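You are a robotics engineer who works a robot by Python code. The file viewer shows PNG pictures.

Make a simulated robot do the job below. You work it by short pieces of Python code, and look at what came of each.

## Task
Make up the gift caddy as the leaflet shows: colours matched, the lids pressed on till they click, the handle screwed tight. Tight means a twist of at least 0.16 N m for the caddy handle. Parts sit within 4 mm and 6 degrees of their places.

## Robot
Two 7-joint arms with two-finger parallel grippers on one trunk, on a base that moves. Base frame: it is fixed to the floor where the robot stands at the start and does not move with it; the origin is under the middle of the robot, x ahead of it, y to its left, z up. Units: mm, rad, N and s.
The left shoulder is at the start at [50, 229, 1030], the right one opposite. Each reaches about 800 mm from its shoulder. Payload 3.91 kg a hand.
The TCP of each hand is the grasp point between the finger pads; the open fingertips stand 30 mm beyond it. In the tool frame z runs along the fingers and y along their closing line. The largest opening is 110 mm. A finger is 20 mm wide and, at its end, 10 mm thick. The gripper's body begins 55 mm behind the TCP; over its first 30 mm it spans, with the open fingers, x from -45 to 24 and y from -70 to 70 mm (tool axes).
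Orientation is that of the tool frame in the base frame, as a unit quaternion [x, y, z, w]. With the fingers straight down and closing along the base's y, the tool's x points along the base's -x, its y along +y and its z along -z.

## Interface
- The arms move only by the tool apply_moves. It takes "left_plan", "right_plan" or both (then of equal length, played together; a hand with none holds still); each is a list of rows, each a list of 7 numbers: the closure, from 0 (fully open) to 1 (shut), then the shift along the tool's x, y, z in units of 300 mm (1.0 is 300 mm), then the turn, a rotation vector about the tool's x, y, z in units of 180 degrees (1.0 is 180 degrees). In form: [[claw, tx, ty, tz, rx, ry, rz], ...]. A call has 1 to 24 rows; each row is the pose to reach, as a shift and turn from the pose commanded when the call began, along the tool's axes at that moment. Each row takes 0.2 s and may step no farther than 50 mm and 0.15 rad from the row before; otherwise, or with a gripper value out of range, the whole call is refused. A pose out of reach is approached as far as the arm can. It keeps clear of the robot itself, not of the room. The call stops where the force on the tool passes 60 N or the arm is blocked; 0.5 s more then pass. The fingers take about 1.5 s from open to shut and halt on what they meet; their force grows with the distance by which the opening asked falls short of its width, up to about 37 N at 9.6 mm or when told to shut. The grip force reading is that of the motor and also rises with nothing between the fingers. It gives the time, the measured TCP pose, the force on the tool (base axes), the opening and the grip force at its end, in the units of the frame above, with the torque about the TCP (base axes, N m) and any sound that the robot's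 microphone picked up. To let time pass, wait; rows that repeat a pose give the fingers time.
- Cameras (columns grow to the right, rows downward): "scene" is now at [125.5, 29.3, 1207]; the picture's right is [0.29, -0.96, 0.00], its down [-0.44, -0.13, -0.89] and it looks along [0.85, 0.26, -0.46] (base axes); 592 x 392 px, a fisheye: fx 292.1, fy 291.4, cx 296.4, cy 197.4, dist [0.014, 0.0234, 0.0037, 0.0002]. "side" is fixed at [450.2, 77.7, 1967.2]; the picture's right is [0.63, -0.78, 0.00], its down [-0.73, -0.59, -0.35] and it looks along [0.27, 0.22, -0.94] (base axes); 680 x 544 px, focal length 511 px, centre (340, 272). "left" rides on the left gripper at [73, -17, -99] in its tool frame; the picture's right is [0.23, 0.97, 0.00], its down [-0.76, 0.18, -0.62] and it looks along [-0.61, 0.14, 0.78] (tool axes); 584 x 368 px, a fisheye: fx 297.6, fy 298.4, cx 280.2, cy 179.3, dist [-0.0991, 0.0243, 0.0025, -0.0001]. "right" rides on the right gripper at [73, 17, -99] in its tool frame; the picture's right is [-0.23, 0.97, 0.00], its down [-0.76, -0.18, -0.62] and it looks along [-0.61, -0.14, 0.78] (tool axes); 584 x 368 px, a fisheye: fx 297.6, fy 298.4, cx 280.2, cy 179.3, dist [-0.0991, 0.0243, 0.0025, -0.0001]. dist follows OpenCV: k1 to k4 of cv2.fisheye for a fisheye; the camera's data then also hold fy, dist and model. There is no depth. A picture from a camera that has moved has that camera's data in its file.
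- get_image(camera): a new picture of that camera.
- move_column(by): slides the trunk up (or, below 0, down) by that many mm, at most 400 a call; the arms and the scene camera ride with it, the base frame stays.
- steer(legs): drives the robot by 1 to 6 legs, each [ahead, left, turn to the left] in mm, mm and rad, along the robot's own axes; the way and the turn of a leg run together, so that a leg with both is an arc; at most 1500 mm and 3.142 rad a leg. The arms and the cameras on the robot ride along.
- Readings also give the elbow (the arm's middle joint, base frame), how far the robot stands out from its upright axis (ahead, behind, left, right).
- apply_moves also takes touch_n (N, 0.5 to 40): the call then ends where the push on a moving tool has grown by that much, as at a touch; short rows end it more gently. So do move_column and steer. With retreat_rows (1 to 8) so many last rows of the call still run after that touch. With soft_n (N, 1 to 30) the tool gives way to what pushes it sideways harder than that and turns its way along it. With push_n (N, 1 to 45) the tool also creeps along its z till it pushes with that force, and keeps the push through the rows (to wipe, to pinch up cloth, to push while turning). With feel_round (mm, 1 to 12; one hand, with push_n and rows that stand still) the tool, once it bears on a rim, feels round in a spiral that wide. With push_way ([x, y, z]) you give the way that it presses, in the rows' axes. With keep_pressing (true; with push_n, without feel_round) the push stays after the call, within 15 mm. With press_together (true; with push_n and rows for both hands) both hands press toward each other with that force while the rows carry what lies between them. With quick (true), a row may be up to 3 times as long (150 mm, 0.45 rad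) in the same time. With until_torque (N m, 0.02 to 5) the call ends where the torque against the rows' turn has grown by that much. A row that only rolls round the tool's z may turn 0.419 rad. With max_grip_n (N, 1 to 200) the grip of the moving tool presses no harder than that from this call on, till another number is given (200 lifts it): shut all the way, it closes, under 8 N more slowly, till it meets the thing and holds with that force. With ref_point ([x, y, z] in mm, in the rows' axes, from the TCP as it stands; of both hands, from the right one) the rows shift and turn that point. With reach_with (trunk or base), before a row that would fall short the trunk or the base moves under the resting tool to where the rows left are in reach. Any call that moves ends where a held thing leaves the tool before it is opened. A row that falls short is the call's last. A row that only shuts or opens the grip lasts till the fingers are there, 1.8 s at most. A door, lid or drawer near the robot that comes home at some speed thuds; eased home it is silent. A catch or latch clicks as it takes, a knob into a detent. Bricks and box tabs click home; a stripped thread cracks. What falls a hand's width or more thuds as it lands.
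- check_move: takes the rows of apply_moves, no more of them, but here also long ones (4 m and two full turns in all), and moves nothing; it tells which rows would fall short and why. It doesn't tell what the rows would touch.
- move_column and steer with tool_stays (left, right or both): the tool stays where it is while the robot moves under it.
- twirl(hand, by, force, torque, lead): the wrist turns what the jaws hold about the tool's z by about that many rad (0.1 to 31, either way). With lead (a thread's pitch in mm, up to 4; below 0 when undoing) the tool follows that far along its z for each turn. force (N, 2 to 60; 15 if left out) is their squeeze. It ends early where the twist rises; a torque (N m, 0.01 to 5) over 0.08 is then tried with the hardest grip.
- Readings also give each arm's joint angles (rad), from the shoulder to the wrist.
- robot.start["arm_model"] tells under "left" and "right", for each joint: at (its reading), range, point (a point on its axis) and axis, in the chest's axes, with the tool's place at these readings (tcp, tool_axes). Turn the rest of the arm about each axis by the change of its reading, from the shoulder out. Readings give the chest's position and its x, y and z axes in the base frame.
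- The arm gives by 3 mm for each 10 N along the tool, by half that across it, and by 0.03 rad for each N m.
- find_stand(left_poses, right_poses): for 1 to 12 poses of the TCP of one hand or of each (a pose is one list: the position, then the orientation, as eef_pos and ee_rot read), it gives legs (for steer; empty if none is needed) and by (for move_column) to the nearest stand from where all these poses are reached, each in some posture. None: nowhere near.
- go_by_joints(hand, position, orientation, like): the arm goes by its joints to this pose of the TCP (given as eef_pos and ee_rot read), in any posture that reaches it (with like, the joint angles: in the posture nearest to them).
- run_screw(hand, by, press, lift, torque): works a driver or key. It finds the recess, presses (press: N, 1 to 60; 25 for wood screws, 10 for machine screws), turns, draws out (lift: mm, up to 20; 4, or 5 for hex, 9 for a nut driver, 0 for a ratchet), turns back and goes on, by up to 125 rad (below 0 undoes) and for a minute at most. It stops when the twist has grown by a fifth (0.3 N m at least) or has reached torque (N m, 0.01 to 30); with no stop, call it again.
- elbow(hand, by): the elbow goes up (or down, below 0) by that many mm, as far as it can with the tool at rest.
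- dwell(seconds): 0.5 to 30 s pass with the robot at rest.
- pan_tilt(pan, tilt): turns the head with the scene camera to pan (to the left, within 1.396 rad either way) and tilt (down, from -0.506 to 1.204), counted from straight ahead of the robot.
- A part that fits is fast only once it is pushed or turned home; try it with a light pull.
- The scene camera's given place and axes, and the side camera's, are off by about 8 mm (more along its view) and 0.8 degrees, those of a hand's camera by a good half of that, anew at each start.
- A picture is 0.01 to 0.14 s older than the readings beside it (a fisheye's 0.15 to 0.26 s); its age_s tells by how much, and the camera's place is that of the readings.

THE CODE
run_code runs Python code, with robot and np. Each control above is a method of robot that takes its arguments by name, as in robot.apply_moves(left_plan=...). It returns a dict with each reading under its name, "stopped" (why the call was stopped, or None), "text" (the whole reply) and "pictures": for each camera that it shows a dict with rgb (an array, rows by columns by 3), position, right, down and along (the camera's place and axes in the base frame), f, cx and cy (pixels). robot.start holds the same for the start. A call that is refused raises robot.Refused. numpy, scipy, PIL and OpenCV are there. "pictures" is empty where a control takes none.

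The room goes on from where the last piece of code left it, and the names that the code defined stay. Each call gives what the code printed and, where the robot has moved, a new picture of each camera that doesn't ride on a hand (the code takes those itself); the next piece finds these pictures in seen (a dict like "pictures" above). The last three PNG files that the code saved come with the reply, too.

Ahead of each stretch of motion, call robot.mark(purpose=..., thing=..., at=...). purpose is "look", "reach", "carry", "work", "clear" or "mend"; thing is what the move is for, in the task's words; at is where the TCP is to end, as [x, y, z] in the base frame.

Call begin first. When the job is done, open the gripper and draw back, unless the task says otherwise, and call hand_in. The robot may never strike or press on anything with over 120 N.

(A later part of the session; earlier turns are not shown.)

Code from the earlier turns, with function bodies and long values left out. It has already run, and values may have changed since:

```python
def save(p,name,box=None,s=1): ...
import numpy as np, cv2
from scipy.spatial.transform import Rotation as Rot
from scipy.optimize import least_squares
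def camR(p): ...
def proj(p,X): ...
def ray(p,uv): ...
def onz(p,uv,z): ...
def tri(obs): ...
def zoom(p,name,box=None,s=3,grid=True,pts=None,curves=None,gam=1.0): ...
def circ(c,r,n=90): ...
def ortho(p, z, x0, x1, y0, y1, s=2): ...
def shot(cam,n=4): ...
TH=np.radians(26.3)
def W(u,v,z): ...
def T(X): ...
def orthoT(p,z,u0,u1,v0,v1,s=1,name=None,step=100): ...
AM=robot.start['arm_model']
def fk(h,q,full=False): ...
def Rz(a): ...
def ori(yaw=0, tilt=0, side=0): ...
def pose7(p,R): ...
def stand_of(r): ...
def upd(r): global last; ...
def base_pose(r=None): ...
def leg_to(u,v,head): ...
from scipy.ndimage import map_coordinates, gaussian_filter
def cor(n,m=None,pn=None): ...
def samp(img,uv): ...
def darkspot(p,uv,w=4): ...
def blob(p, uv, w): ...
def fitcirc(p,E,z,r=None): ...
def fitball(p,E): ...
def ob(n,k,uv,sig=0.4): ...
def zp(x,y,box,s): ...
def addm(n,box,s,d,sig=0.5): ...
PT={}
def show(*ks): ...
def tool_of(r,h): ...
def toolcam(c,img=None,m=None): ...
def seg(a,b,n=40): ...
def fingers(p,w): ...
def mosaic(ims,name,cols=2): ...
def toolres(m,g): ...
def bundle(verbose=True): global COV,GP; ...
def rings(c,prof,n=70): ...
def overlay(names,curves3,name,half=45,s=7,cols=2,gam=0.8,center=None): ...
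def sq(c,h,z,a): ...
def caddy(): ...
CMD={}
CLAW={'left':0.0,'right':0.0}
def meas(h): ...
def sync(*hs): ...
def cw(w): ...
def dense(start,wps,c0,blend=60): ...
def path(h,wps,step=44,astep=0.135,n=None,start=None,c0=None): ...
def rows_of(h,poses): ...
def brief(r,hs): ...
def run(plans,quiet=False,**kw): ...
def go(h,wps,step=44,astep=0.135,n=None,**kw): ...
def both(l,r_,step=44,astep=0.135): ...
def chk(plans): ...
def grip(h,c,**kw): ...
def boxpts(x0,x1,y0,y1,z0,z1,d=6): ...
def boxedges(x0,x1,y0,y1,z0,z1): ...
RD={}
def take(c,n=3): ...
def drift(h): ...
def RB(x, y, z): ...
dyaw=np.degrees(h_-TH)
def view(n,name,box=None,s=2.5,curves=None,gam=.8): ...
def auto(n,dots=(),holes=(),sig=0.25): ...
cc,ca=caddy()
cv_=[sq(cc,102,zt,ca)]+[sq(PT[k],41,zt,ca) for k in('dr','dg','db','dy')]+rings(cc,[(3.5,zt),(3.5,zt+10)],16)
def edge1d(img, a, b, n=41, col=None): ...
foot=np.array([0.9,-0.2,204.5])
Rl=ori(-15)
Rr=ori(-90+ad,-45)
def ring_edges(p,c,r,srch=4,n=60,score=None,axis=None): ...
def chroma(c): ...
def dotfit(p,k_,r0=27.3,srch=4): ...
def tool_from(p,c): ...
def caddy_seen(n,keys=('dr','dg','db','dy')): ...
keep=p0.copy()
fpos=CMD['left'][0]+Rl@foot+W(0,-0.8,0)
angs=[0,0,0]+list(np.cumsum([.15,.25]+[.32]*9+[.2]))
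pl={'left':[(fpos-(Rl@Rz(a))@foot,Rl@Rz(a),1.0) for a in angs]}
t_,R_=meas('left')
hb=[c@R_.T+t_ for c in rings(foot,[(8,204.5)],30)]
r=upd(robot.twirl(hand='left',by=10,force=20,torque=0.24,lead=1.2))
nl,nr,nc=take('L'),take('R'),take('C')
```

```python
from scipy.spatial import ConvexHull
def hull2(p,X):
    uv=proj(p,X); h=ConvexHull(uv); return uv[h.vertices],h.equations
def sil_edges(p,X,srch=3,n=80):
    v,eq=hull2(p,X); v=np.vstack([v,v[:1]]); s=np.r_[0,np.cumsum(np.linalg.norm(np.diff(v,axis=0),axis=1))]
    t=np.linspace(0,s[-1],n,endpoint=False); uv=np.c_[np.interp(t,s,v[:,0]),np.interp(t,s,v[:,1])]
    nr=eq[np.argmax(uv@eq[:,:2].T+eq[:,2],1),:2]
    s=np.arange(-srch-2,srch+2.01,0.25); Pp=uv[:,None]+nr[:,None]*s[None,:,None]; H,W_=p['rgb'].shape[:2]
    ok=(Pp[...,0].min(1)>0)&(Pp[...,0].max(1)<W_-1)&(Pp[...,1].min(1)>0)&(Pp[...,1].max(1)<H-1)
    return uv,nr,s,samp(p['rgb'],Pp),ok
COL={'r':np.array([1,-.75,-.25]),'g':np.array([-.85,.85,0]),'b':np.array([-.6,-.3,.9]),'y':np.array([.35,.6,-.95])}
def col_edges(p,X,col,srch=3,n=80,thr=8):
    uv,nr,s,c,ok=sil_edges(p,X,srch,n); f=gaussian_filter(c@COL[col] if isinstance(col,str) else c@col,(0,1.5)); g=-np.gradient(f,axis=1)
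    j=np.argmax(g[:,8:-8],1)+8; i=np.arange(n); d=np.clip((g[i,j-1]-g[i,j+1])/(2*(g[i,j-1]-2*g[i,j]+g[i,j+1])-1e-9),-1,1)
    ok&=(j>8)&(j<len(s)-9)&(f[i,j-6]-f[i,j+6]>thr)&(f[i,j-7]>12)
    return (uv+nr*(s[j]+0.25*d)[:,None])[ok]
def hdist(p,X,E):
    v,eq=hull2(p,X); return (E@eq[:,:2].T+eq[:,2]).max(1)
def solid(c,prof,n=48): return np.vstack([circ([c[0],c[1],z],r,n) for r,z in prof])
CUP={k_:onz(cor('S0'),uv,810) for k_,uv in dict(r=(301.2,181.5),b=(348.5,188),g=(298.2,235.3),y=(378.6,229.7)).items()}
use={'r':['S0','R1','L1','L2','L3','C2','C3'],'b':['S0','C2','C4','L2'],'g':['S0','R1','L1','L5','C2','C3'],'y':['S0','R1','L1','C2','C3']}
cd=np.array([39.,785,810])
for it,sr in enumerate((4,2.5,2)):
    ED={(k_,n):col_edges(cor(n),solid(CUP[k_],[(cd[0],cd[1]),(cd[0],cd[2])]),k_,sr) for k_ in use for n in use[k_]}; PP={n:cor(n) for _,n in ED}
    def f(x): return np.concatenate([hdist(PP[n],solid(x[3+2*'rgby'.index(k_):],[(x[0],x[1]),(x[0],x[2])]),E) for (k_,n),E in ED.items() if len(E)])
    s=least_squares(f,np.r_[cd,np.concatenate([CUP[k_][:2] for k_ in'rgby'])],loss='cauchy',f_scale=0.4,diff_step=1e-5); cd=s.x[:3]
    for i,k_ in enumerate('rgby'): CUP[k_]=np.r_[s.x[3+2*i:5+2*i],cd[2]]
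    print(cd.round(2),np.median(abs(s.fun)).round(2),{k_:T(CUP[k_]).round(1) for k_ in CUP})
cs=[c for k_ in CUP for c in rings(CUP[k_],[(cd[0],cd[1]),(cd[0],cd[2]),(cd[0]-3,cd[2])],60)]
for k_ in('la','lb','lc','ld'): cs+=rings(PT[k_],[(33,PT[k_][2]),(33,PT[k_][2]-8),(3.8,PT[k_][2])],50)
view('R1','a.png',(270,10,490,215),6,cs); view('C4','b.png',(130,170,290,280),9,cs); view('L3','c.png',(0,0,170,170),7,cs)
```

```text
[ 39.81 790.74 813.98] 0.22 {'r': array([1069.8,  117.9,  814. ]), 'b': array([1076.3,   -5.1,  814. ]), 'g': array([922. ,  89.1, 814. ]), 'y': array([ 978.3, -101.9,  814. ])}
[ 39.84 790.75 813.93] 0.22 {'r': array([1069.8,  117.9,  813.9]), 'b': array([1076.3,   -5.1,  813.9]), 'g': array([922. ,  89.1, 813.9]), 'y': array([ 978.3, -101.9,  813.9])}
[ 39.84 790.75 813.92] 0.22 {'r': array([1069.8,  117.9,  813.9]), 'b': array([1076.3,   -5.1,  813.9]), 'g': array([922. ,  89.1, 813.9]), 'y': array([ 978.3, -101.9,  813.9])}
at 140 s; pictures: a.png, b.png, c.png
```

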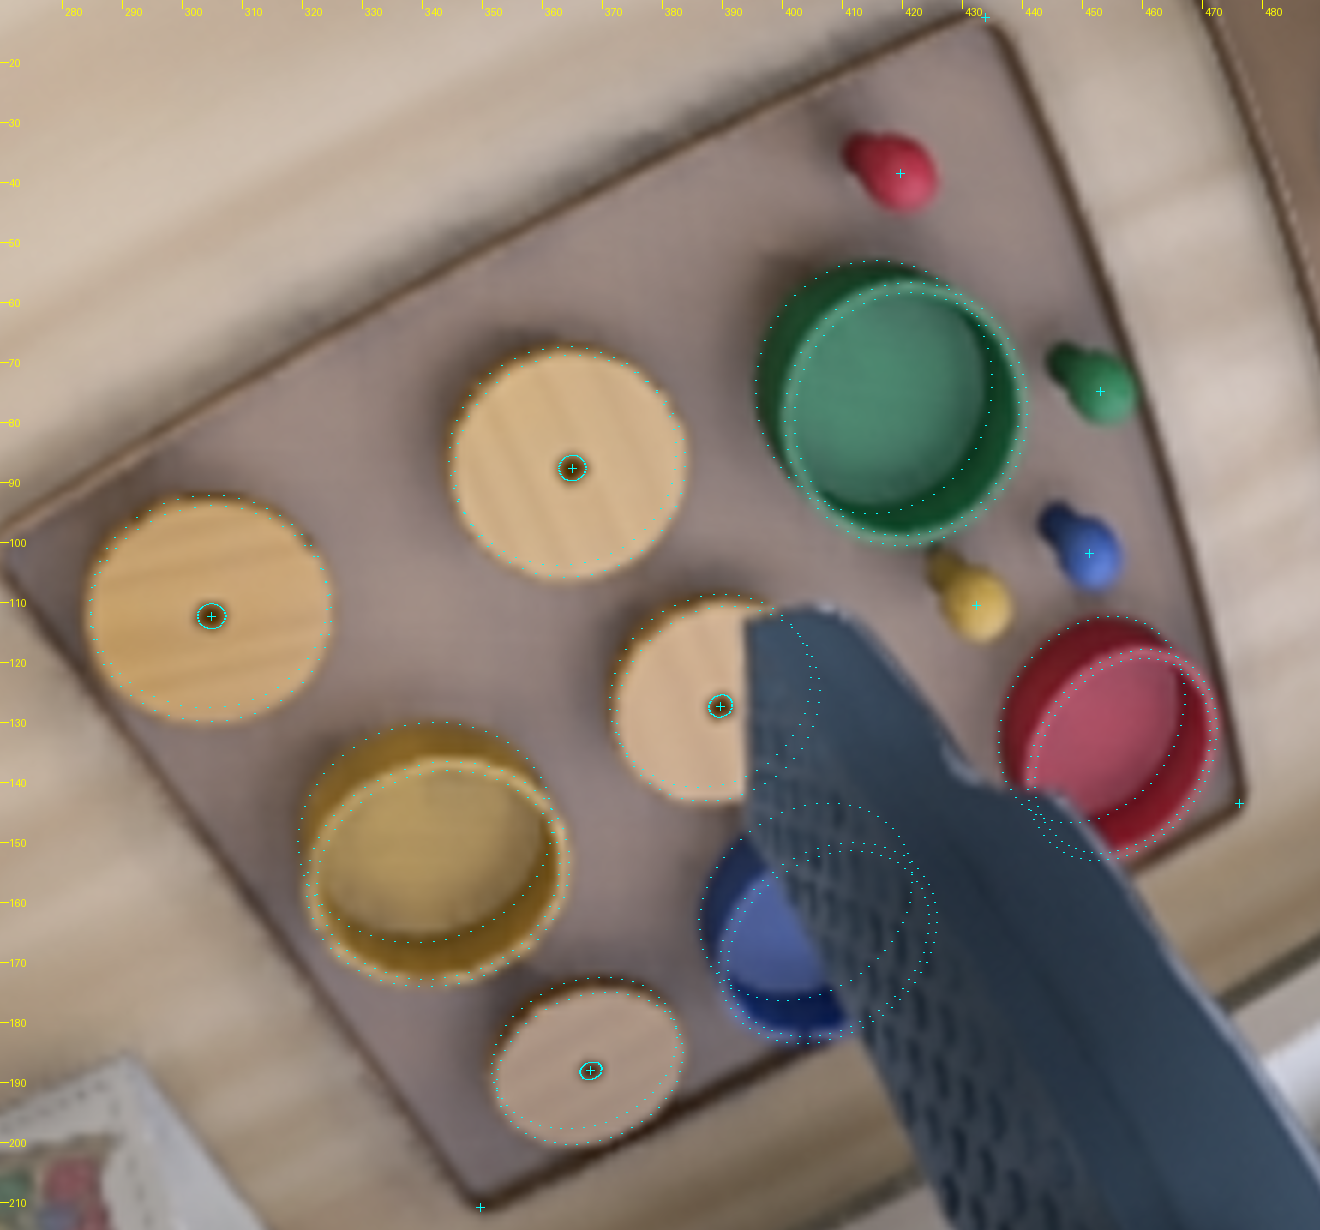

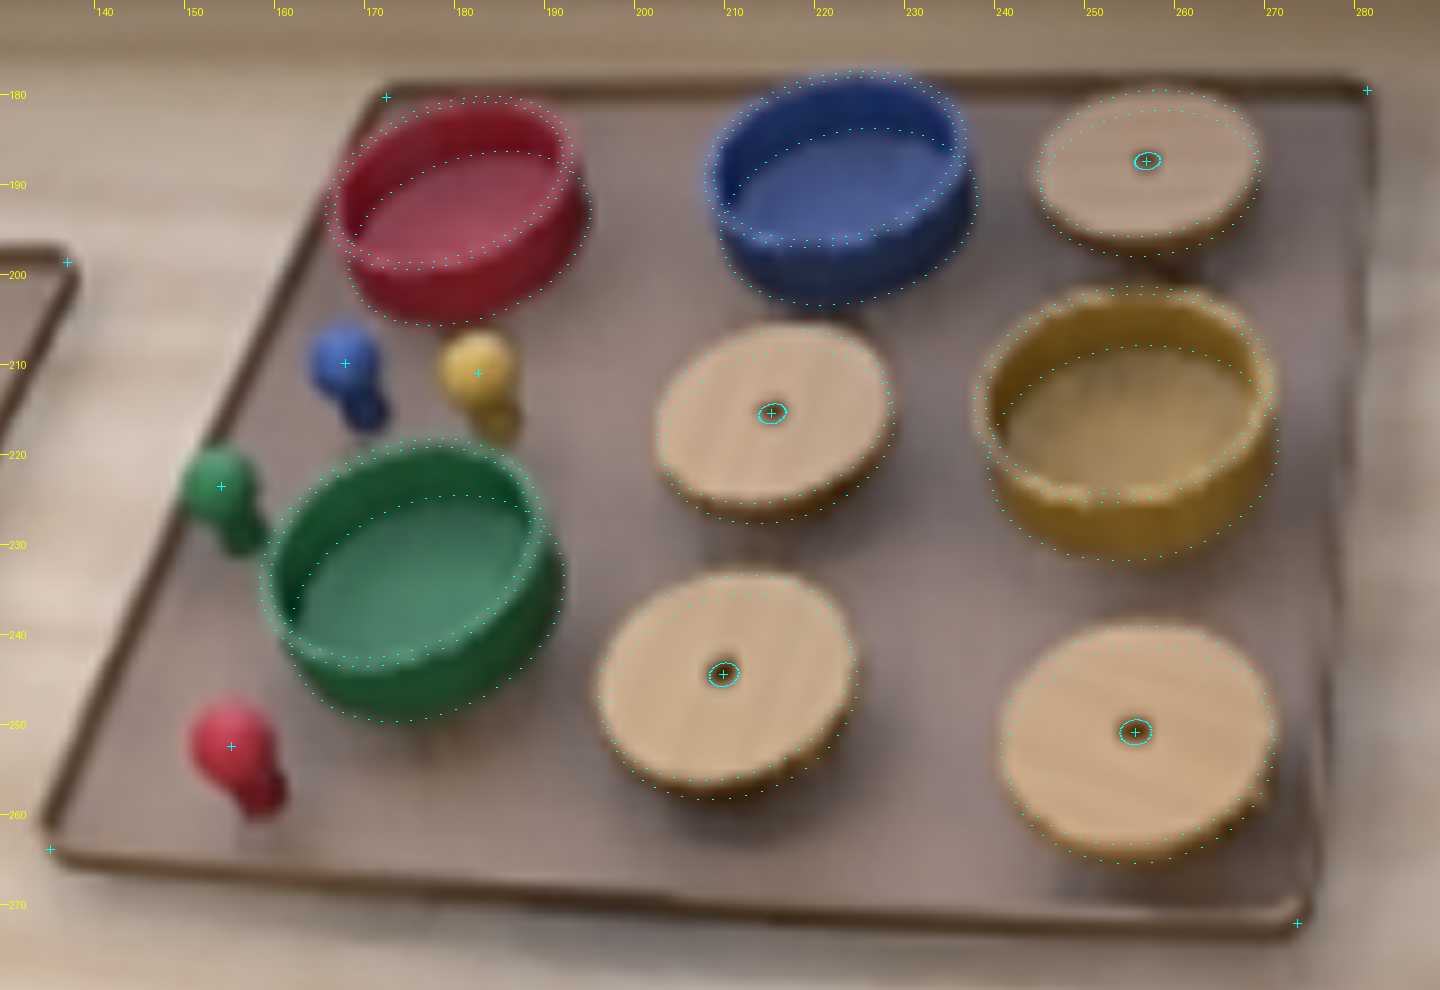

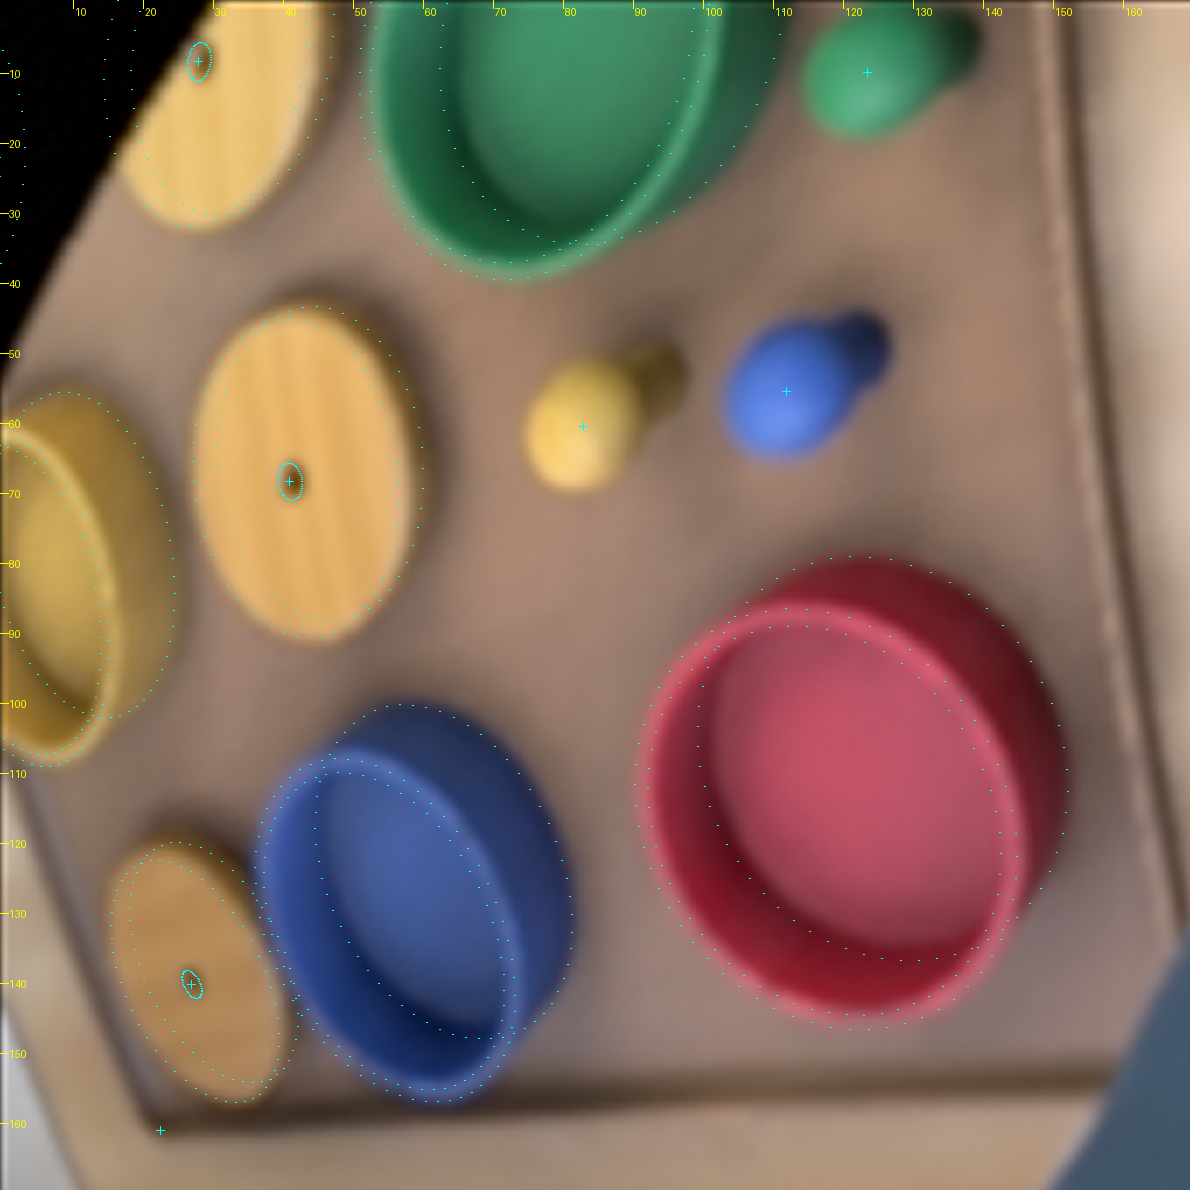

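```python
LF=[tri([(cor('S0'),a),(cor('C3'),b)])[0] for a,b in(((464.5,126),(310,91)),((666,176),(474.5,105)),((429,237),(306.5,214)))]
print(T(np.array(LF)).round())
def chest(r=None):
    r=r or last; return np.array(r['chest position']),np.array(r['chest axes']).T
def ik_step(h,q,pos,R,ch,its=6):
    c,A=ch; pos=A.T@(pos-c); R=A.T@R; lo,hi=np.array(AM[h]['range']).T; q=q.copy()
    for it in range(its):
        p,Rt,pts,axs=fk(h,q,True); e=np.r_[(pos-p)/300,Rot.from_matrix(R@Rt.T).as_rotvec()]
        if np.linalg.norm(e)<2e-4: break
        J=np.vstack([np.cross(axs,p-pts).T/300,axs.T]); Wt=np.ones(7)
        for _ in range(3):
            Jw=J*Wt; dq=Wt*(Jw.T@np.linalg.solve(Jw@Jw.T+1e-4*np.eye(6),e)); bad=((q+dq<lo)|(q+dq>hi))&(Wt>0)
            if not bad.any(): break
            Wt[bad]=0
        q=np.clip(q+dq*min(1,0.3/max(abs(dq).max(),1e-9)),lo,hi)
    p,Rt,pts,axs=fk(h,q,True)
    return q,np.linalg.norm(pos-p),pts@A.T+c
def track(h,poses,q=None,ch=None):
    q=np.array(last[h+'_joint angles']) if q is None else np.array(q); ch=ch or chest(); out=[]
    for p,R,c in poses:
        q,e,pts=ik_step(h,q,p,R,ch,10); out.append((q,e,pts))
    return out
# replay of earlier moves to see how well the elbow is predicted
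st=tool_of(RD['R1'],'right'); ch1=chest(RD['R1']); c1,h1=base_pose(RD['R1'])
tr_=track('right',path('right',[(np.r_[c1+Rz(h1)[:2,:2]@[403,-300],960],ori(dyaw-90,-45))],start=st),RD['R1']['right_joint angles'],ch1)
print(tr_[-1][0].round(2),RD['R2']['right_joint angles'])
tr_=track('right',path('right',[tool_of(RD['R3'],'right')],start=tool_of(RD['R2'],'right')),RD['R2']['right_joint angles'],chest(RD['R2'])); print(tr_[-1][0].round(2),RD['R3']['right_joint angles'])
tr_=track('left',path('left',[tool_of(RD['R3'],'left')],start=tool_of(RD['R2'],'left')),RD['R2']['left_joint angles'],chest(RD['R2'])); print(tr_[-1][0].round(2),RD['R3']['left_joint angles'])
print(T(last['right_elbow']),T(last['left_elbow']),last['chest position'])
```

```text
[[1147. -240. 1046.]
 [1114. -658. 1046.]
 [ 998. -228.  786.]]
[ 1.42  1.4  -1.57  1.79 -0.85  1.19 -1.38] [1.379, 1.398, -1.522, 1.794, -0.859, 1.199, -1.374]
[ 1.15  1.17 -1.65  1.7  -0.91  0.86 -1.5 ] [1.119, 1.173, -1.614, 1.703, -0.934, 0.866, -1.487]
[ 1.97 -0.26 -1.77  1.13  2.05 -1.47  1.07] [1.967, -0.255, -1.77, 1.143, 2.044, -1.473, 1.073]
[ 556.313615   -709.75590294 1089.5       ] [ 727.69976135  -74.31545818 1118.9       ] [433.5, -11.2, 1149.6]
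at 140 s; pictures: none, as the robot has not moved
```

```python
def handpts(h,w):
    sy=17 if h=='right' else -17
    body=np.vstack([boxpts(-25,25,-57,57,-104,-55,8),boxpts(-46,-24,-20,20,-104,-55,8),solid([0,0],[(35,z) for z in range(-165,-100,10)],16)])
    cam=np.vstack([boxpts(63,97,sy-16,sy+16+0,-126,-90,8),seg([75,sy,-112],[35,sy*.5,-135],6)])
    f=[]
    for s in(-1,1):
        a=s*w/2
        f+=[boxpts(-10,10,a,a+s*11,4,30,4),boxpts(-10.5,10.5,a,a+s*16,-48,4,6),boxpts(-14,14,a,a+s*16,-72,-48,8)]
    return {'finger':np.vstack(f),'body':body,'cam':cam}
def dcyl(X,c,r,z0,z1):
    a=np.linalg.norm(X[:,:2]-c[:2],axis=1)-r; b=np.maximum(z0-X[:,2],X[:,2]-z1)
    return np.minimum(np.maximum(a,b),0)+np.hypot(np.maximum(a,0),np.maximum(b,0))
def dbox(X,c,A,hs):
    d=abs((X-c)@A)-hs; return np.linalg.norm(np.maximum(d,0),axis=1)+np.minimum(d.max(1),0)
OB={}
def cyl(nm,c,r,z0,z1): OB[nm]=(lambda X,c=np.array(c,float),r=r,z0=z0,z1=z1:dcyl(X,c,r,z0,z1))
def tbox(nm,u0,u1,v0,v1,z0,z1): OB[nm]=(lambda X,c=W((u0+u1)/2,(v0+v1)/2,(z0+z1)/2),hs=np.array([u1-u0,v1-v0,z1-z0])/2:dbox(X,c,Rz(TH),hs))
cyl('rod',cc,8.3,800,1005); cyl('knob',cc,17,1003,1030)
for k_ in'rgby': cyl('cup'+k_,CUP[k_],39,786,813.5); cyl('top'+k_,PT['t'+k_],11.5,786,821)
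for k_ in('la','lb','lc','ld'): cyl(k_,PT[k_],33.5,786,802.5)
for i in'1234': cyl('s'+i,PT['s'+i],3.2,790,1000)
tbox('block',1012,1040,372,530,786,836); tbox('table',530,1230,-830,1000,750,786); tbox('shelf',610,1230,-1600,-850,0,2000); tbox('sill',1170,1300,-330,700,830,880); tbox('wall',1220,1300,-900,1200,0,2000)
OB['base']=lambda X:dbox(X,np.r_[cc[:2],795],Rz(ca),np.array([102,102,12]))
e1=LF[1]-LF[0]; e2=LF[2]-LF[0]; A_=np.c_[e1/np.linalg.norm(e1),e2/np.linalg.norm(e2),np.cross(e1,e2)/np.linalg.norm(np.cross(e1,e2))]
OB['leaflet']=lambda X,A_=A_,c=LF[0]+e1/2+e2/2,hs=np.array([np.linalg.norm(e1)/2+3,np.linalg.norm(e2)/2+3,4]):dbox(X,c,A_,hs)
GL={k_:onz(cor('S0'),uv,930) for k_,uv in dict(r=(93.5,261.5),g=(120,206),y=(161.5,233),b=(197,185)).items()}
for k_ in GL: cyl('gl'+k_,GL[k_],34,786,935)
print({k_:T(v).round() for k_,v in GL.items()})
def robotpts(h,p,R,c,pts,held=None,wmin=0):
    d={k_:(v@R.T+p,0) for k_,v in handpts(h,max(110*(1-c),wmin)).items()}
    d['upper']=(seg(pts[2],pts[3],8),52); d['elbow']=(pts[3][None],60); d['fore']=(seg(pts[3],pts[5],14),42); d['wrist']=(pts[5][None],48)
    if held is not None: d['held']=(held@R.T+p,0)
    return d
def clear(h,poses,held=None,skip=(),wmin=0,q=None,ch=None,lim=25,other=None,start=None):
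    s0=start or CMD[h]; ps=[]; prev=(s0[0],s0[1],poses[0][2])
    for a in poses:
        m=Rot.from_matrix([prev[1],a[1]]).mean().as_matrix(); ps+=[((prev[0]+a[0])/2,m,(prev[2]+a[2])/2),a]; prev=a
    tr_=track(h,ps,q,ch); best={}
    for i,((p,R,c),(q_,e,pts)) in enumerate(zip(ps,tr_)):
        for part,(X,rad) in robotpts(h,p,R,c,pts,held,wmin).items():
            for nm,f in OB.items():
                if nm in skip or (part,nm) in skip: continue
                d=f(X).min()-rad
                if d<best.get((part,nm),(lim,))[0]: best[(part,nm)]=(round(float(d),1),i//2)
    lo,hi=np.array(AM[h]['range']).T; Q=np.array([t[0] for t in tr_])
    print(h,len(poses),'rows; ik err %.1f'%max(t[1] for t in tr_),'q',Q[-1].round(2),'limit margin',np.minimum(Q-lo,hi-Q).min(0).round(2),'elbow',T(tr_[-1][2][3]).round())
    print('   ',sorted(((v[0],k_[0],k_[1],v[1]) for k_,v in best.items())))
    return Q[-1]
def corner(R): # lowest corner of the pads, tool frame
    return np.array([10.0*np.sign(R[2,0]*-1) if abs(R[2,0])>0.02 else 0,0,30.])
def at(c,R,loc): return np.asarray(c,float)-R@np.asarray(loc,float)
def cupgrip(R): 
    c=corner(R); return c
CLAW['left']=cw(51)
# right hand: yellow cup
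Ry=ori(-175,-30); gy=at(np.r_[CUP['y'][:2],802.5],Ry,corner(Ry))
p0=CMD['right'][0]
wr=[(p0+W(0,-15,50),Rr,cw(44),30),(W(800,-440,1100),ori(-115,-35),cw(70),90),(W(880,-220,1100),ori(-160,-30),cw(96),90),(gy+[0,0,75],Ry,cw(96))]
pr_=path('right',wr,c0=cw(40)); q_=clear('right',pr_,skip=[('finger','base')])
pr2=path('right',[(gy,Ry)],start=pr_[-1][:2],c0=cw(96)); q_=clear('right',pr2,q=q_,start=pr_[-1][:2])
Ry2=ori(-100,-30); ty=at(np.r_[PT['dy'][:2],809.5],Ry2,corner(Ry2))
def heldcyl(R,loc,r,z0,z1): return solid([0,0],[(r,z0),(r,(z0+z1)/2),(r,z1)],24)@R+loc
hc=heldcyl(Ry,corner(Ry),39,-16.5,11)
pr3=path('right',[(gy+[0,0,60],Ry,1.,30),(W(890,-230,1100),ori(-150,-30),1.,90),(W(850,-440,1100),ori(-110,-30),1.,90),(ty+[0,0,50],Ry2),(ty,Ry2)],start=(gy,Ry),c0=1.)
q_=clear('right',pr3,held=hc,skip=['cupy'],wmin=78,q=q_,start=(gy,Ry))
```

```text
{'r': array([717., 486., 930.]), 'g': array([857., 478., 930.]), 'y': array([813., 364., 930.]), 'b': array([945., 324., 930.])}
right 19 rows; ik err 0.0 q [ 1.53 -0.14 -1.8   1.01 -1.98  1.14  1.22] limit margin [1.1  0.26 0.77 0.44 0.88 0.69 1.53] elbow [ 737. -370. 1134.]
    [(21.4, 'finger', 'table', 0)]
right 4 rows; ik err 0.0 q [ 1.39 -0.19 -1.87  0.89 -2.06  1.02  1.23] limit margin [1.45 0.21 0.69 0.85 0.81 0.88 1.77] elbow [ 729. -355. 1091.]
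    [(7.8, 'finger', 'lc', 3), (9.0, 'finger', 'cupy', 3), (16.5, 'finger', 'table', 3), (17.0, 'elbow', 'knob', 3), (19.3, 'fore', 'knob', 3), (25.0, 'upper', 'knob', 3)]
right 19 rows; ik err 0.0 q [ 1.28  1.03 -1.65  1.74 -1.38  0.88 -0.84] limit margin [1.12 0.22 0.7  0.64 0.82 0.71 1.77] elbow [ 602. -687. 1097.]
    [(-10.0, 'held', 'base', 18), (2.5, 'finger', 'base', 18), (7.0, 'held', 'table', 18), (16.4, 'finger', 'rod', 18), (18.8, 'finger', 'knob', 13), (20.9, 'finger', 'lc', 0), (21.6, 'elbow', 'knob', 0), (23.5, 'finger', 'table', 18), (23.5, 'held', 'rod', 17), (23.8, 'fore', 'knob', 0), (24.3, 'held', 'knob', 11)]
at 140 s; pictures: none, as the robot has not moved
```

```python
for yw,tl in((-175,-25),(-195,-25),(-150,-25),(-195,-30)):
    print('=====',yw,tl)
    Ry=ori(yw,tl); gy=at(np.r_[CUP['y'][:2],802.5],Ry,corner(Ry))
    wr=[(p0+W(0,-15,50),Rr,cw(44),30),(W(800,-440,1105),ori(-115,-35),cw(70),90),(W(880,-220,1105),ori(yw+15,tl),cw(96),90),(gy+[0,0,75],Ry,cw(96)),(gy,Ry)]
    pr_=path('right',wr,c0=cw(40)); q_=clear('right',pr_,skip=[('finger','base'),'table'],lim=45)
Ry2=ori(-105,-25); ty=at(np.r_[PT['dy'][:2],809.5],Ry2,corner(Ry2))
pr3=path('right',[(gy+[0,0,60],Ry,1.,30),(W(890,-230,1110),ori(-150,-25),1.,90),(W(850,-440,1110),ori(-110,-25),1.,90),(ty+[0,0,50],Ry2),(ty,Ry2)],start=(gy,Ry),c0=1.)
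q_=clear('right',pr3,skip=['cupy'],wmin=92,q=q_,start=(gy,Ry),lim=35)
```

```text
===== -175 -25
right 21 rows; ik err 0.0 q [ 1.4  -0.23 -1.87  0.77 -1.91  1.04  1.09] limit margin [1.08 0.17 0.7  0.45 0.96 0.64 1.53] elbow [ 725. -342. 1093.]
    [(7.7, 'finger', 'lc', 20), (9.0, 'finger', 'cupy', 20), (21.5, 'elbow', 'knob', 20), (27.1, 'fore', 'knob', 20), (29.1, 'finger', 'knob', 6), (29.5, 'upper', 'knob', 20)]
===== -195 -25
right 23 rows; ik err 0.0 q [ 1.37 -0.38 -1.89  0.53 -1.9   1.15  1.34] limit margin [1.05 0.02 0.68 0.43 0.97 0.52 1.53] elbow [ 707. -298. 1088.]
    [(9.0, 'finger', 'cupy', 22), (10.8, 'finger', 'lc', 22), (30.2, 'finger', 'knob', 6), (40.0, 'finger', 'cupb', 22), (43.5, 'elbow', 'knob', 22)]
===== -150 -25
right 20 rows; ik err 0.0 q [ 1.39 -0.12 -1.82  0.86 -1.81  0.91  0.59] limit margin [1.12 0.28 0.75 0.46 1.05 0.73 1.52] elbow [ 733. -375. 1090.]
    [(5.0, 'fore', 'knob', 19), (9.0, 'finger', 'cupy', 19), (12.9, 'finger', 'lc', 19), (15.6, 'elbow', 'knob', 19), (23.6, 'upper', 'knob', 19), (28.8, 'finger', 'knob', 6), (31.2, 'fore', 'rod', 19), (39.0, 'finger', 'la', 19), (41.1, 'elbow', 'rod', 19), (42.9, 'finger', 'ld', 19)]
===== -195 -30
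right 23 rows; ik err 0.0 q [ 1.37 -0.35 -1.9   0.65 -2.02  1.16  1.47] limit margin [1.06 0.05 0.66 0.41 0.84 0.52 1.46] elbow [ 711. -308. 1087.]
    [(9.0, 'finger', 'cupy', 22), (10.6, 'finger', 'lc', 22), (30.0, 'finger', 'knob', 6), (36.4, 'elbow', 'knob', 22), (40.5, 'finger', 'cupb', 22), (44.4, 'upper', 'knob', 22)]
right 20 rows; ik err 0.0 q [ 1.3   1.01 -1.65  1.78 -1.53  0.92 -0.62] limit margin [1.11 0.07 0.67 0.64 0.85 0.59 1.51] elbow [ 608. -683. 1098.]
    [(2.5, 'finger', 'base', 19), (9.6, 'finger', 'rod', 18), (16.2, 'finger', 'knob', 14), (17.3, 'finger', 'lc', 0), (23.5, 'finger', 'table', 19), (29.3, 'body', 'knob', 16), (31.7, 'body', 'rod', 18)]
at 140 s; pictures: none, as the robot has not moved
```

```python
from scipy.spatial import cKDTree
def mutual(pl,wl=0,wr=0):
    N=len(next(iter(pl.values()))); g=lambda h:pl.get(h) or [(*CMD[h],CLAW[h])]*N
    tl=track('left',g('left')); tr=track('right',g('right')); best=(1e9,)
    for i in range(N):
        a=robotpts('left',*g('left')[i],tl[i][2],None,wl); b=robotpts('right',*g('right')[i],tr[i][2],None,wr)
        for ka,(Xa,ra) in a.items():
            t=cKDTree(Xa)
            for kb,(Xb,rb) in b.items():
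                d=t.query(Xb[::2] if len(Xb)>50 else Xb)[0].min()-ra-rb
                if d<best[0]: best=(round(d),ka,kb,i)
    print('between the arms',best)
def ok(pl):
    d={}
    for h,p in pl.items():
        idx=np.unique(np.linspace(0,len(p)-1,min(len(p),24)).round().astype(int)); d[h+'_plan']=rows_of(h,[p[i] for i in idx])
    t=robot.check_move(**d)['text']; print(t); return t.startswith('every row')
def cuploc(R):
    f=R[:,2].copy(); f[2]=0; f/=np.linalg.norm(f); return corner(R)+R.T@f*1.0
Ry=ori(-185,-30); gy=at(np.r_[CUP['y'][:2],802.5],Ry,cuploc(Ry))
Rrd=ori(5,25); grd=at(np.r_[CUP['r'][:2],802.5],Rrd,cuploc(Rrd))
pr0=CMD['right'][0]; pl0=CMD['left'][0]
wr=[(pr0+W(0,-15,50),Rr,cw(44),30),(W(800,-445,1105),ori(-115,-35),cw(70),90),(W(880,-220,1105),ori(-165,-30),cw(96),90),(gy+[0,0,60],Ry,cw(96))]
wl=[(pl0+[0,0,70],None,cw(56),30),(W(900,-90,1100),ori(-15,10),cw(80),90),(grd+W(-25,0,150),Rrd,cw(96),60),(grd+[0,0,60],Rrd,cw(96))]
grip_w=cw(42)
CLAW['right']=grip_w
pl=both(wl,wr); 
# the left hand leads: it is done in 15 rows and waits for the right
N=len(pl['right']); a=path('left',wl,n=N); pl['left']=a
clear('left',pl['left']); clear('right',pl['right'],skip=[('finger','base'),'table']); mutual(pl); ok(pl)
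CLAW['right']=1.0
```

```text
left 20 rows; ik err 0.0 q [ 1.21  0.56 -1.08  0.93  0.99 -1.2   0.4 ] limit margin [1.4  0.12 1.34 0.89 1.48 0.02 2.09] elbow [ 692.  177. 1063.]
    [(8.3, 'finger', 'knob', 1), (17.8, 'finger', 'rod', 0)]
right 20 rows; ik err 0.0 q [ 1.51 -0.21 -1.83  0.92 -2.    1.19  1.37] limit margin [1.08 0.19 0.74 0.44 0.86 0.65 1.53] elbow [ 732. -348. 1125.]
    []
between the arms (58, 'finger', 'cam', 0)
every row is in reach
at 140 s; pictures: scene, side
```

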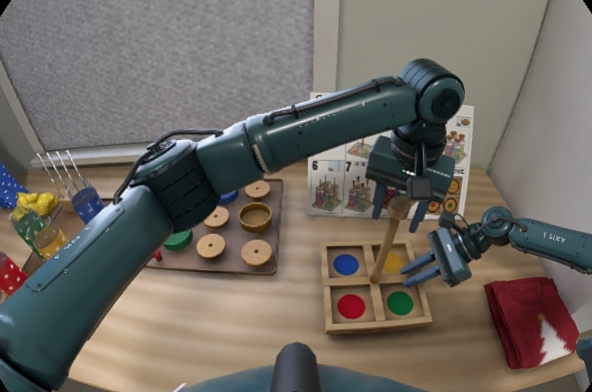

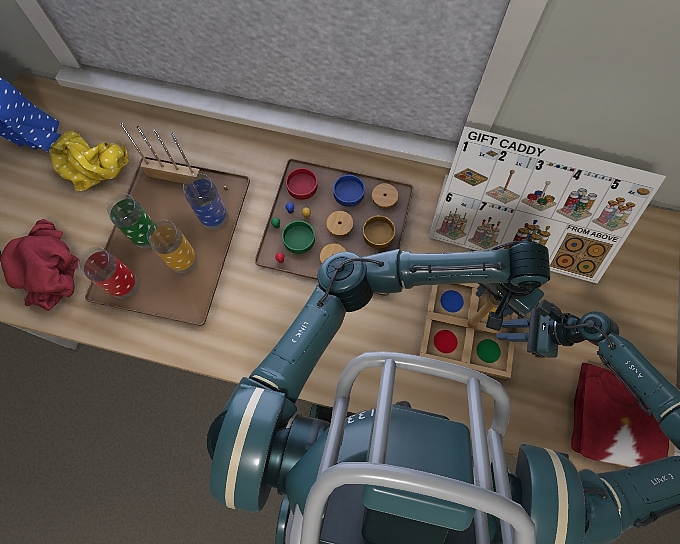

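```python
robot.mark(purpose='clear',thing='caddy base',at=list(CMD['right'][0]))
r=grip('right',cw(40))
robot.mark(purpose='reach',thing='yellow cup and red cup',at=list(gy))
r=run(pl)
print(T(last['right_elbow']))
nl,nr,nc=take('L'),take('R'),take('C')
cd=np.array([39.0,787.5,813.5])
def cupcurves(ks): return [c for k_ in ks for c in rings(CUP[k_],[(cd[0],cd[1]),(cd[0],cd[2]),(cd[0]-3,cd[2])],80)]
view(nl,'a.png',(60,0,520,300),3.2,cupcurves('rbg')); view(nr,'b.png',(60,0,520,300),3.2,cupcurves('ybg'))
```

```text
t=140.4 stop=None
 right T[ 792.9 -442.7  823.8] err[ 0.7 -0.6 -0.6] rot[-0.01  0.06  0.15] F[ 0.  -0.7  0.4] Tq[-0.01  0.03 -0.03] w=40.2 g=0.0 q[ 1.13  1.17 -1.64  1.7  -0.92  0.85 -1.5 ]
  >> right joints allow a turn about the tool's z of: [4.887, -1.571]
t=145.0 stop=None
 left T[1068.8  117.1  893.9] err[ 3.6 -0.4 -0. ] rot[-0.23 -0.11 -0.35] F[ 0.5 -0.8  0.4] Tq[-0.01  0.02  0.01] w=95.9 g=0.1 q[ 1.34  0.59 -1.38  0.9   1.2  -1.09  0.43]
 right T[ 972.4 -101.2  892.4] err[ 1.4  0.1 -1.1] rot[ 0.12 -0.    0.1 ] F[ 0.2 -0.3  0.7] Tq[-0.04  0.04  0.01] w=96.2 g=0.0 q[ 1.5  -0.22 -1.82  0.9  -2.01  1.19  1.36]
  >> left joints allow a turn about the tool's z of: [3.491, -2.618]
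  >> right joints allow a turn about the tool's z of: [1.745, -4.363]
[ 729.35636175 -345.41157707 1123.2       ]
at 145 s; pictures: scene, side, a.png, b.png
```

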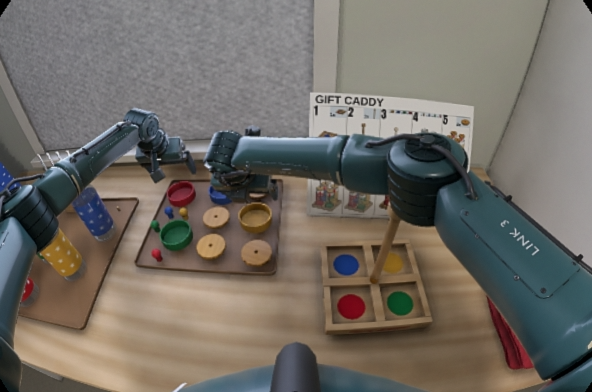

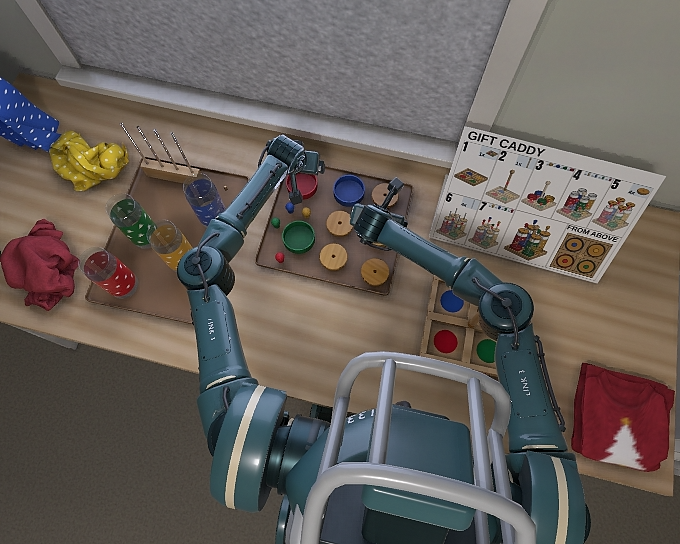

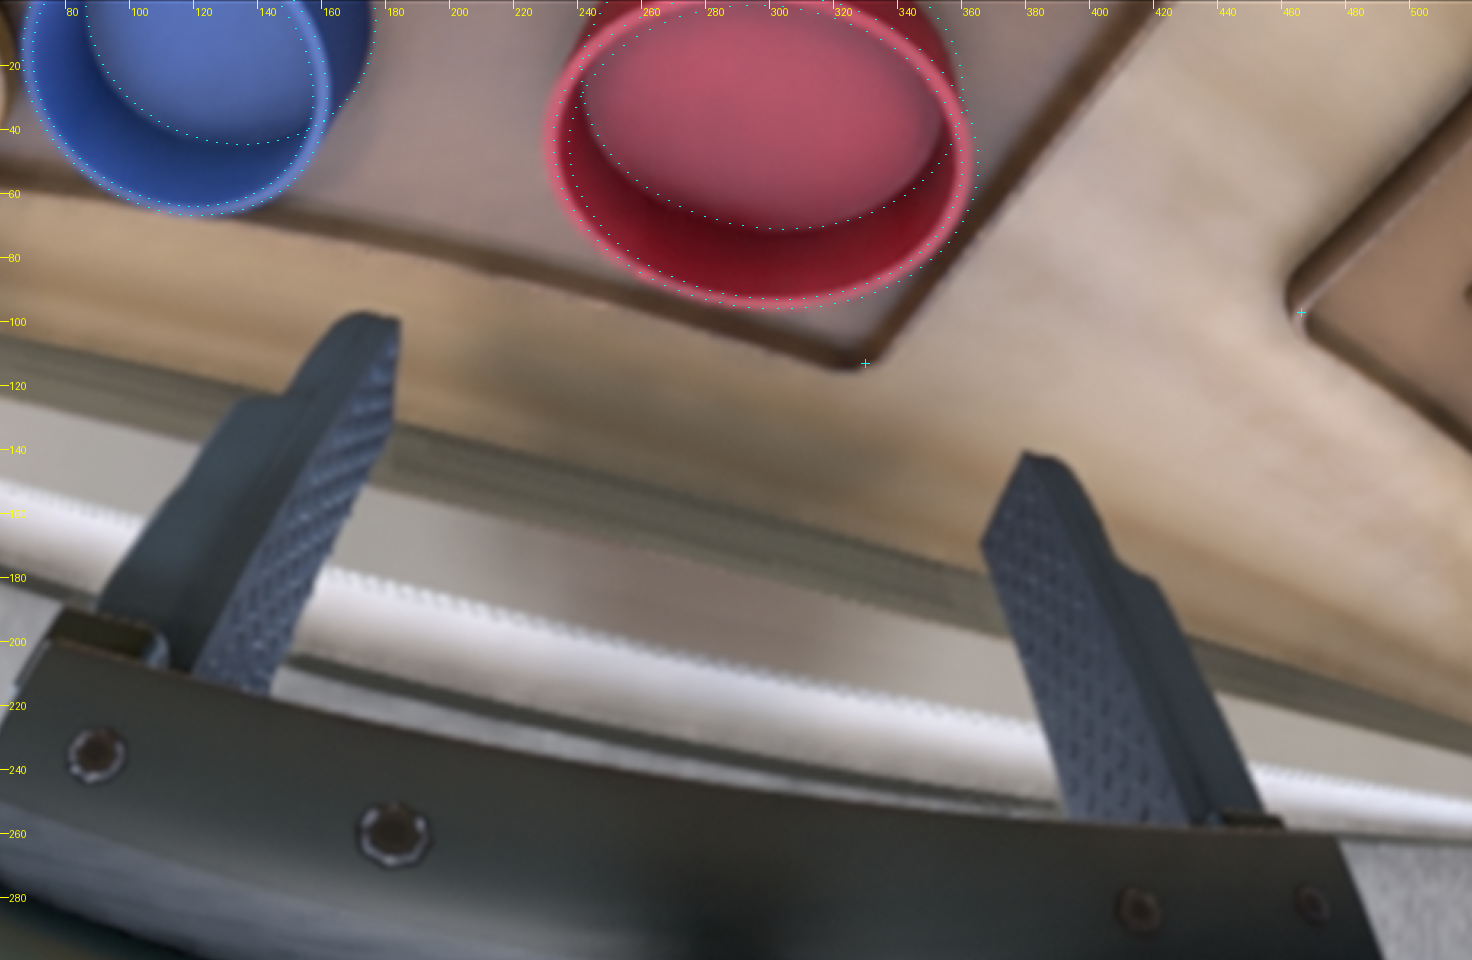

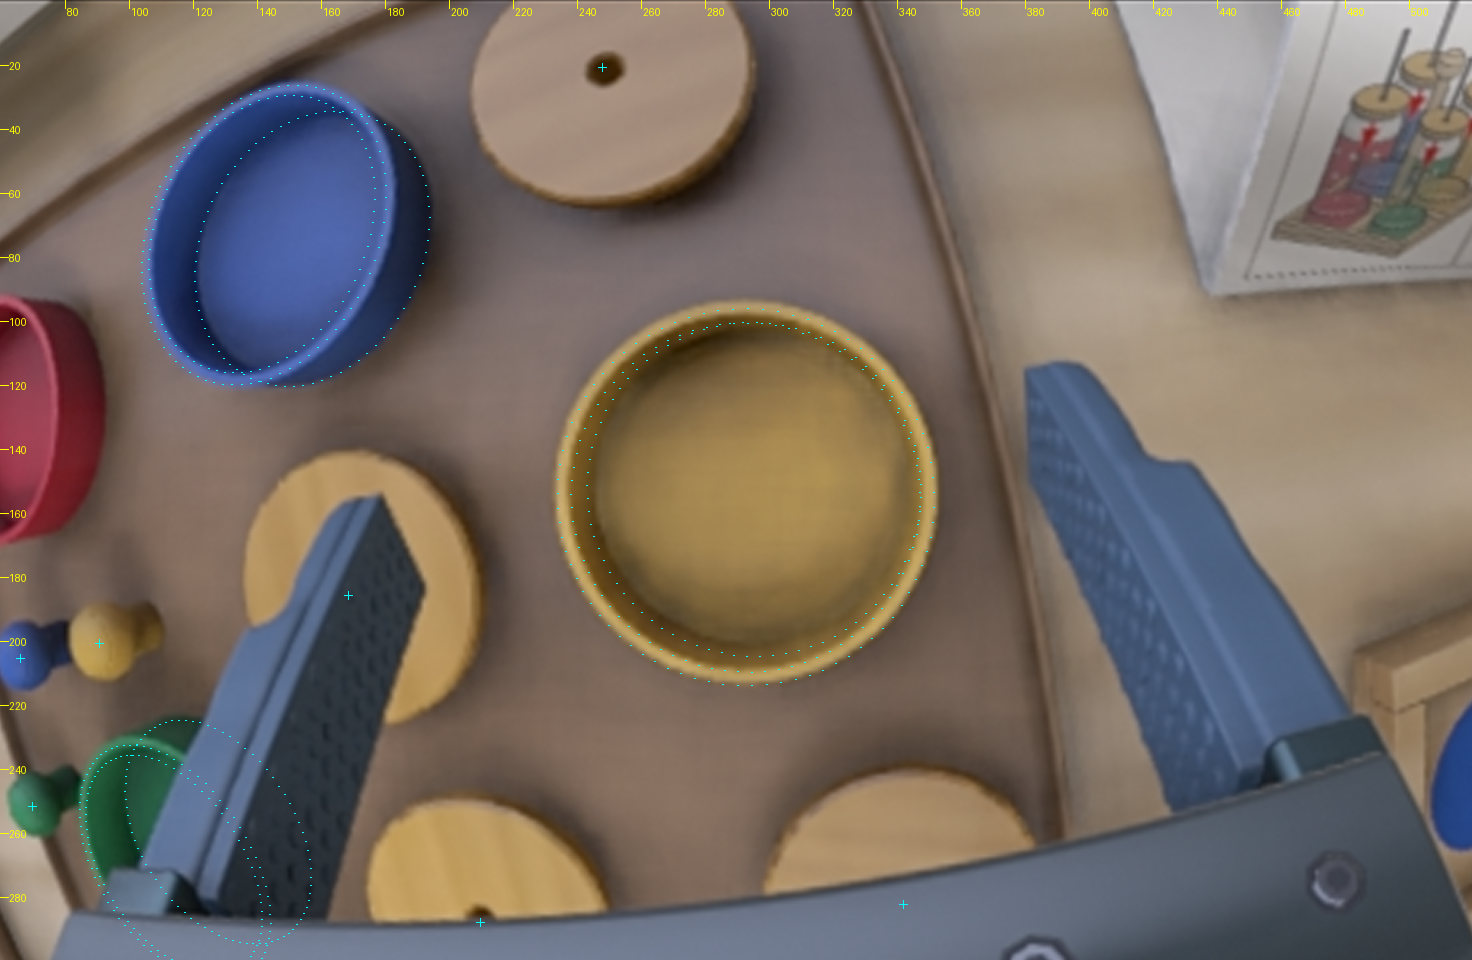

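```python
def trim(h,a=0.7,ar=0.5):
    p,R=meas(h); p0,R0=CMD[h]
    CMD[h]=(p0+a*(p-p0),Rot.from_rotvec(ar*Rot.from_matrix(R@R0.T).as_rotvec()).as_matrix()@R0)
trim('left',0.8); trim('right')
pl=both([(grd+W(0,-0.4,0),Rrd)],[(gy,Ry)],step=30)
r=run(pl)
r=run({h:[(*CMD[h],1.0)] for h in('left','right')},max_grip_n=16)
print(T(last['right_elbow']))
nl,nr=take('L'),take('R')
view(nl,'a.png',(60,0,520,300),3.2,cupcurves('rbg')); view(nr,'b.png',(60,0,520,300),3.2,cupcurves('ybg'))
```

```text
t=146.2 stop=None
 left T[1064.6  118.1  834. ] err[-0.6  1.   0.1] rot[ 0.28 -0.12  0.02] F[ 0.8 -0.4 -0.5] Tq[0.04 0.   0.02] w=95.9 g=0.1 q[ 1.25  0.55 -1.42  0.82  1.2  -0.97  0.43]
 right T[ 971.8 -100.9  833.3] err[ 0.8  0.4 -0.2] rot[ 0.23 -0.03  0.12] F[ 0.5 -1.1  0.5] Tq[ 0.02 -0.01  0.01] w=96.2 g=0.1 q[ 1.38 -0.26 -1.88  0.79 -2.06  1.09  1.37]
  >> left joints allow a turn about the tool's z of: [3.491, -2.618]
  >> right joints allow a turn about the tool's z of: [1.745, -4.363]
t=147.6 stop=None
 left T[1064.7  118.2  834. ] err[-0.6  1.1  0.1] rot[ 0.15 -0.21 -0.01] F[0. 0. 0.] Tq[-0.01  0.03 -0.01] w=79.2 g=14.2 q[ 1.25  0.55 -1.42  0.82  1.2  -0.97  0.43]
 right T[ 971.7 -101.3  833.4] err[ 0.7 -0.  -0.1] rot[ 0.23 -0.03  0.12] F[ 0.5  0.4 -0.3] Tq[0.02 0.04 0.  ] w=79.3 g=13.7 q[ 1.38 -0.26 -1.88  0.8  -2.06  1.09  1.37]
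  >> left joints allow a turn about the tool's z of: [3.491, -2.618]
  >> right joints allow a turn about the tool's z of: [1.745, -4.363]
[ 723.53937171 -335.06302031 1091.2       ]
at 148 s; pictures: scene, side, a.png, b.png
```

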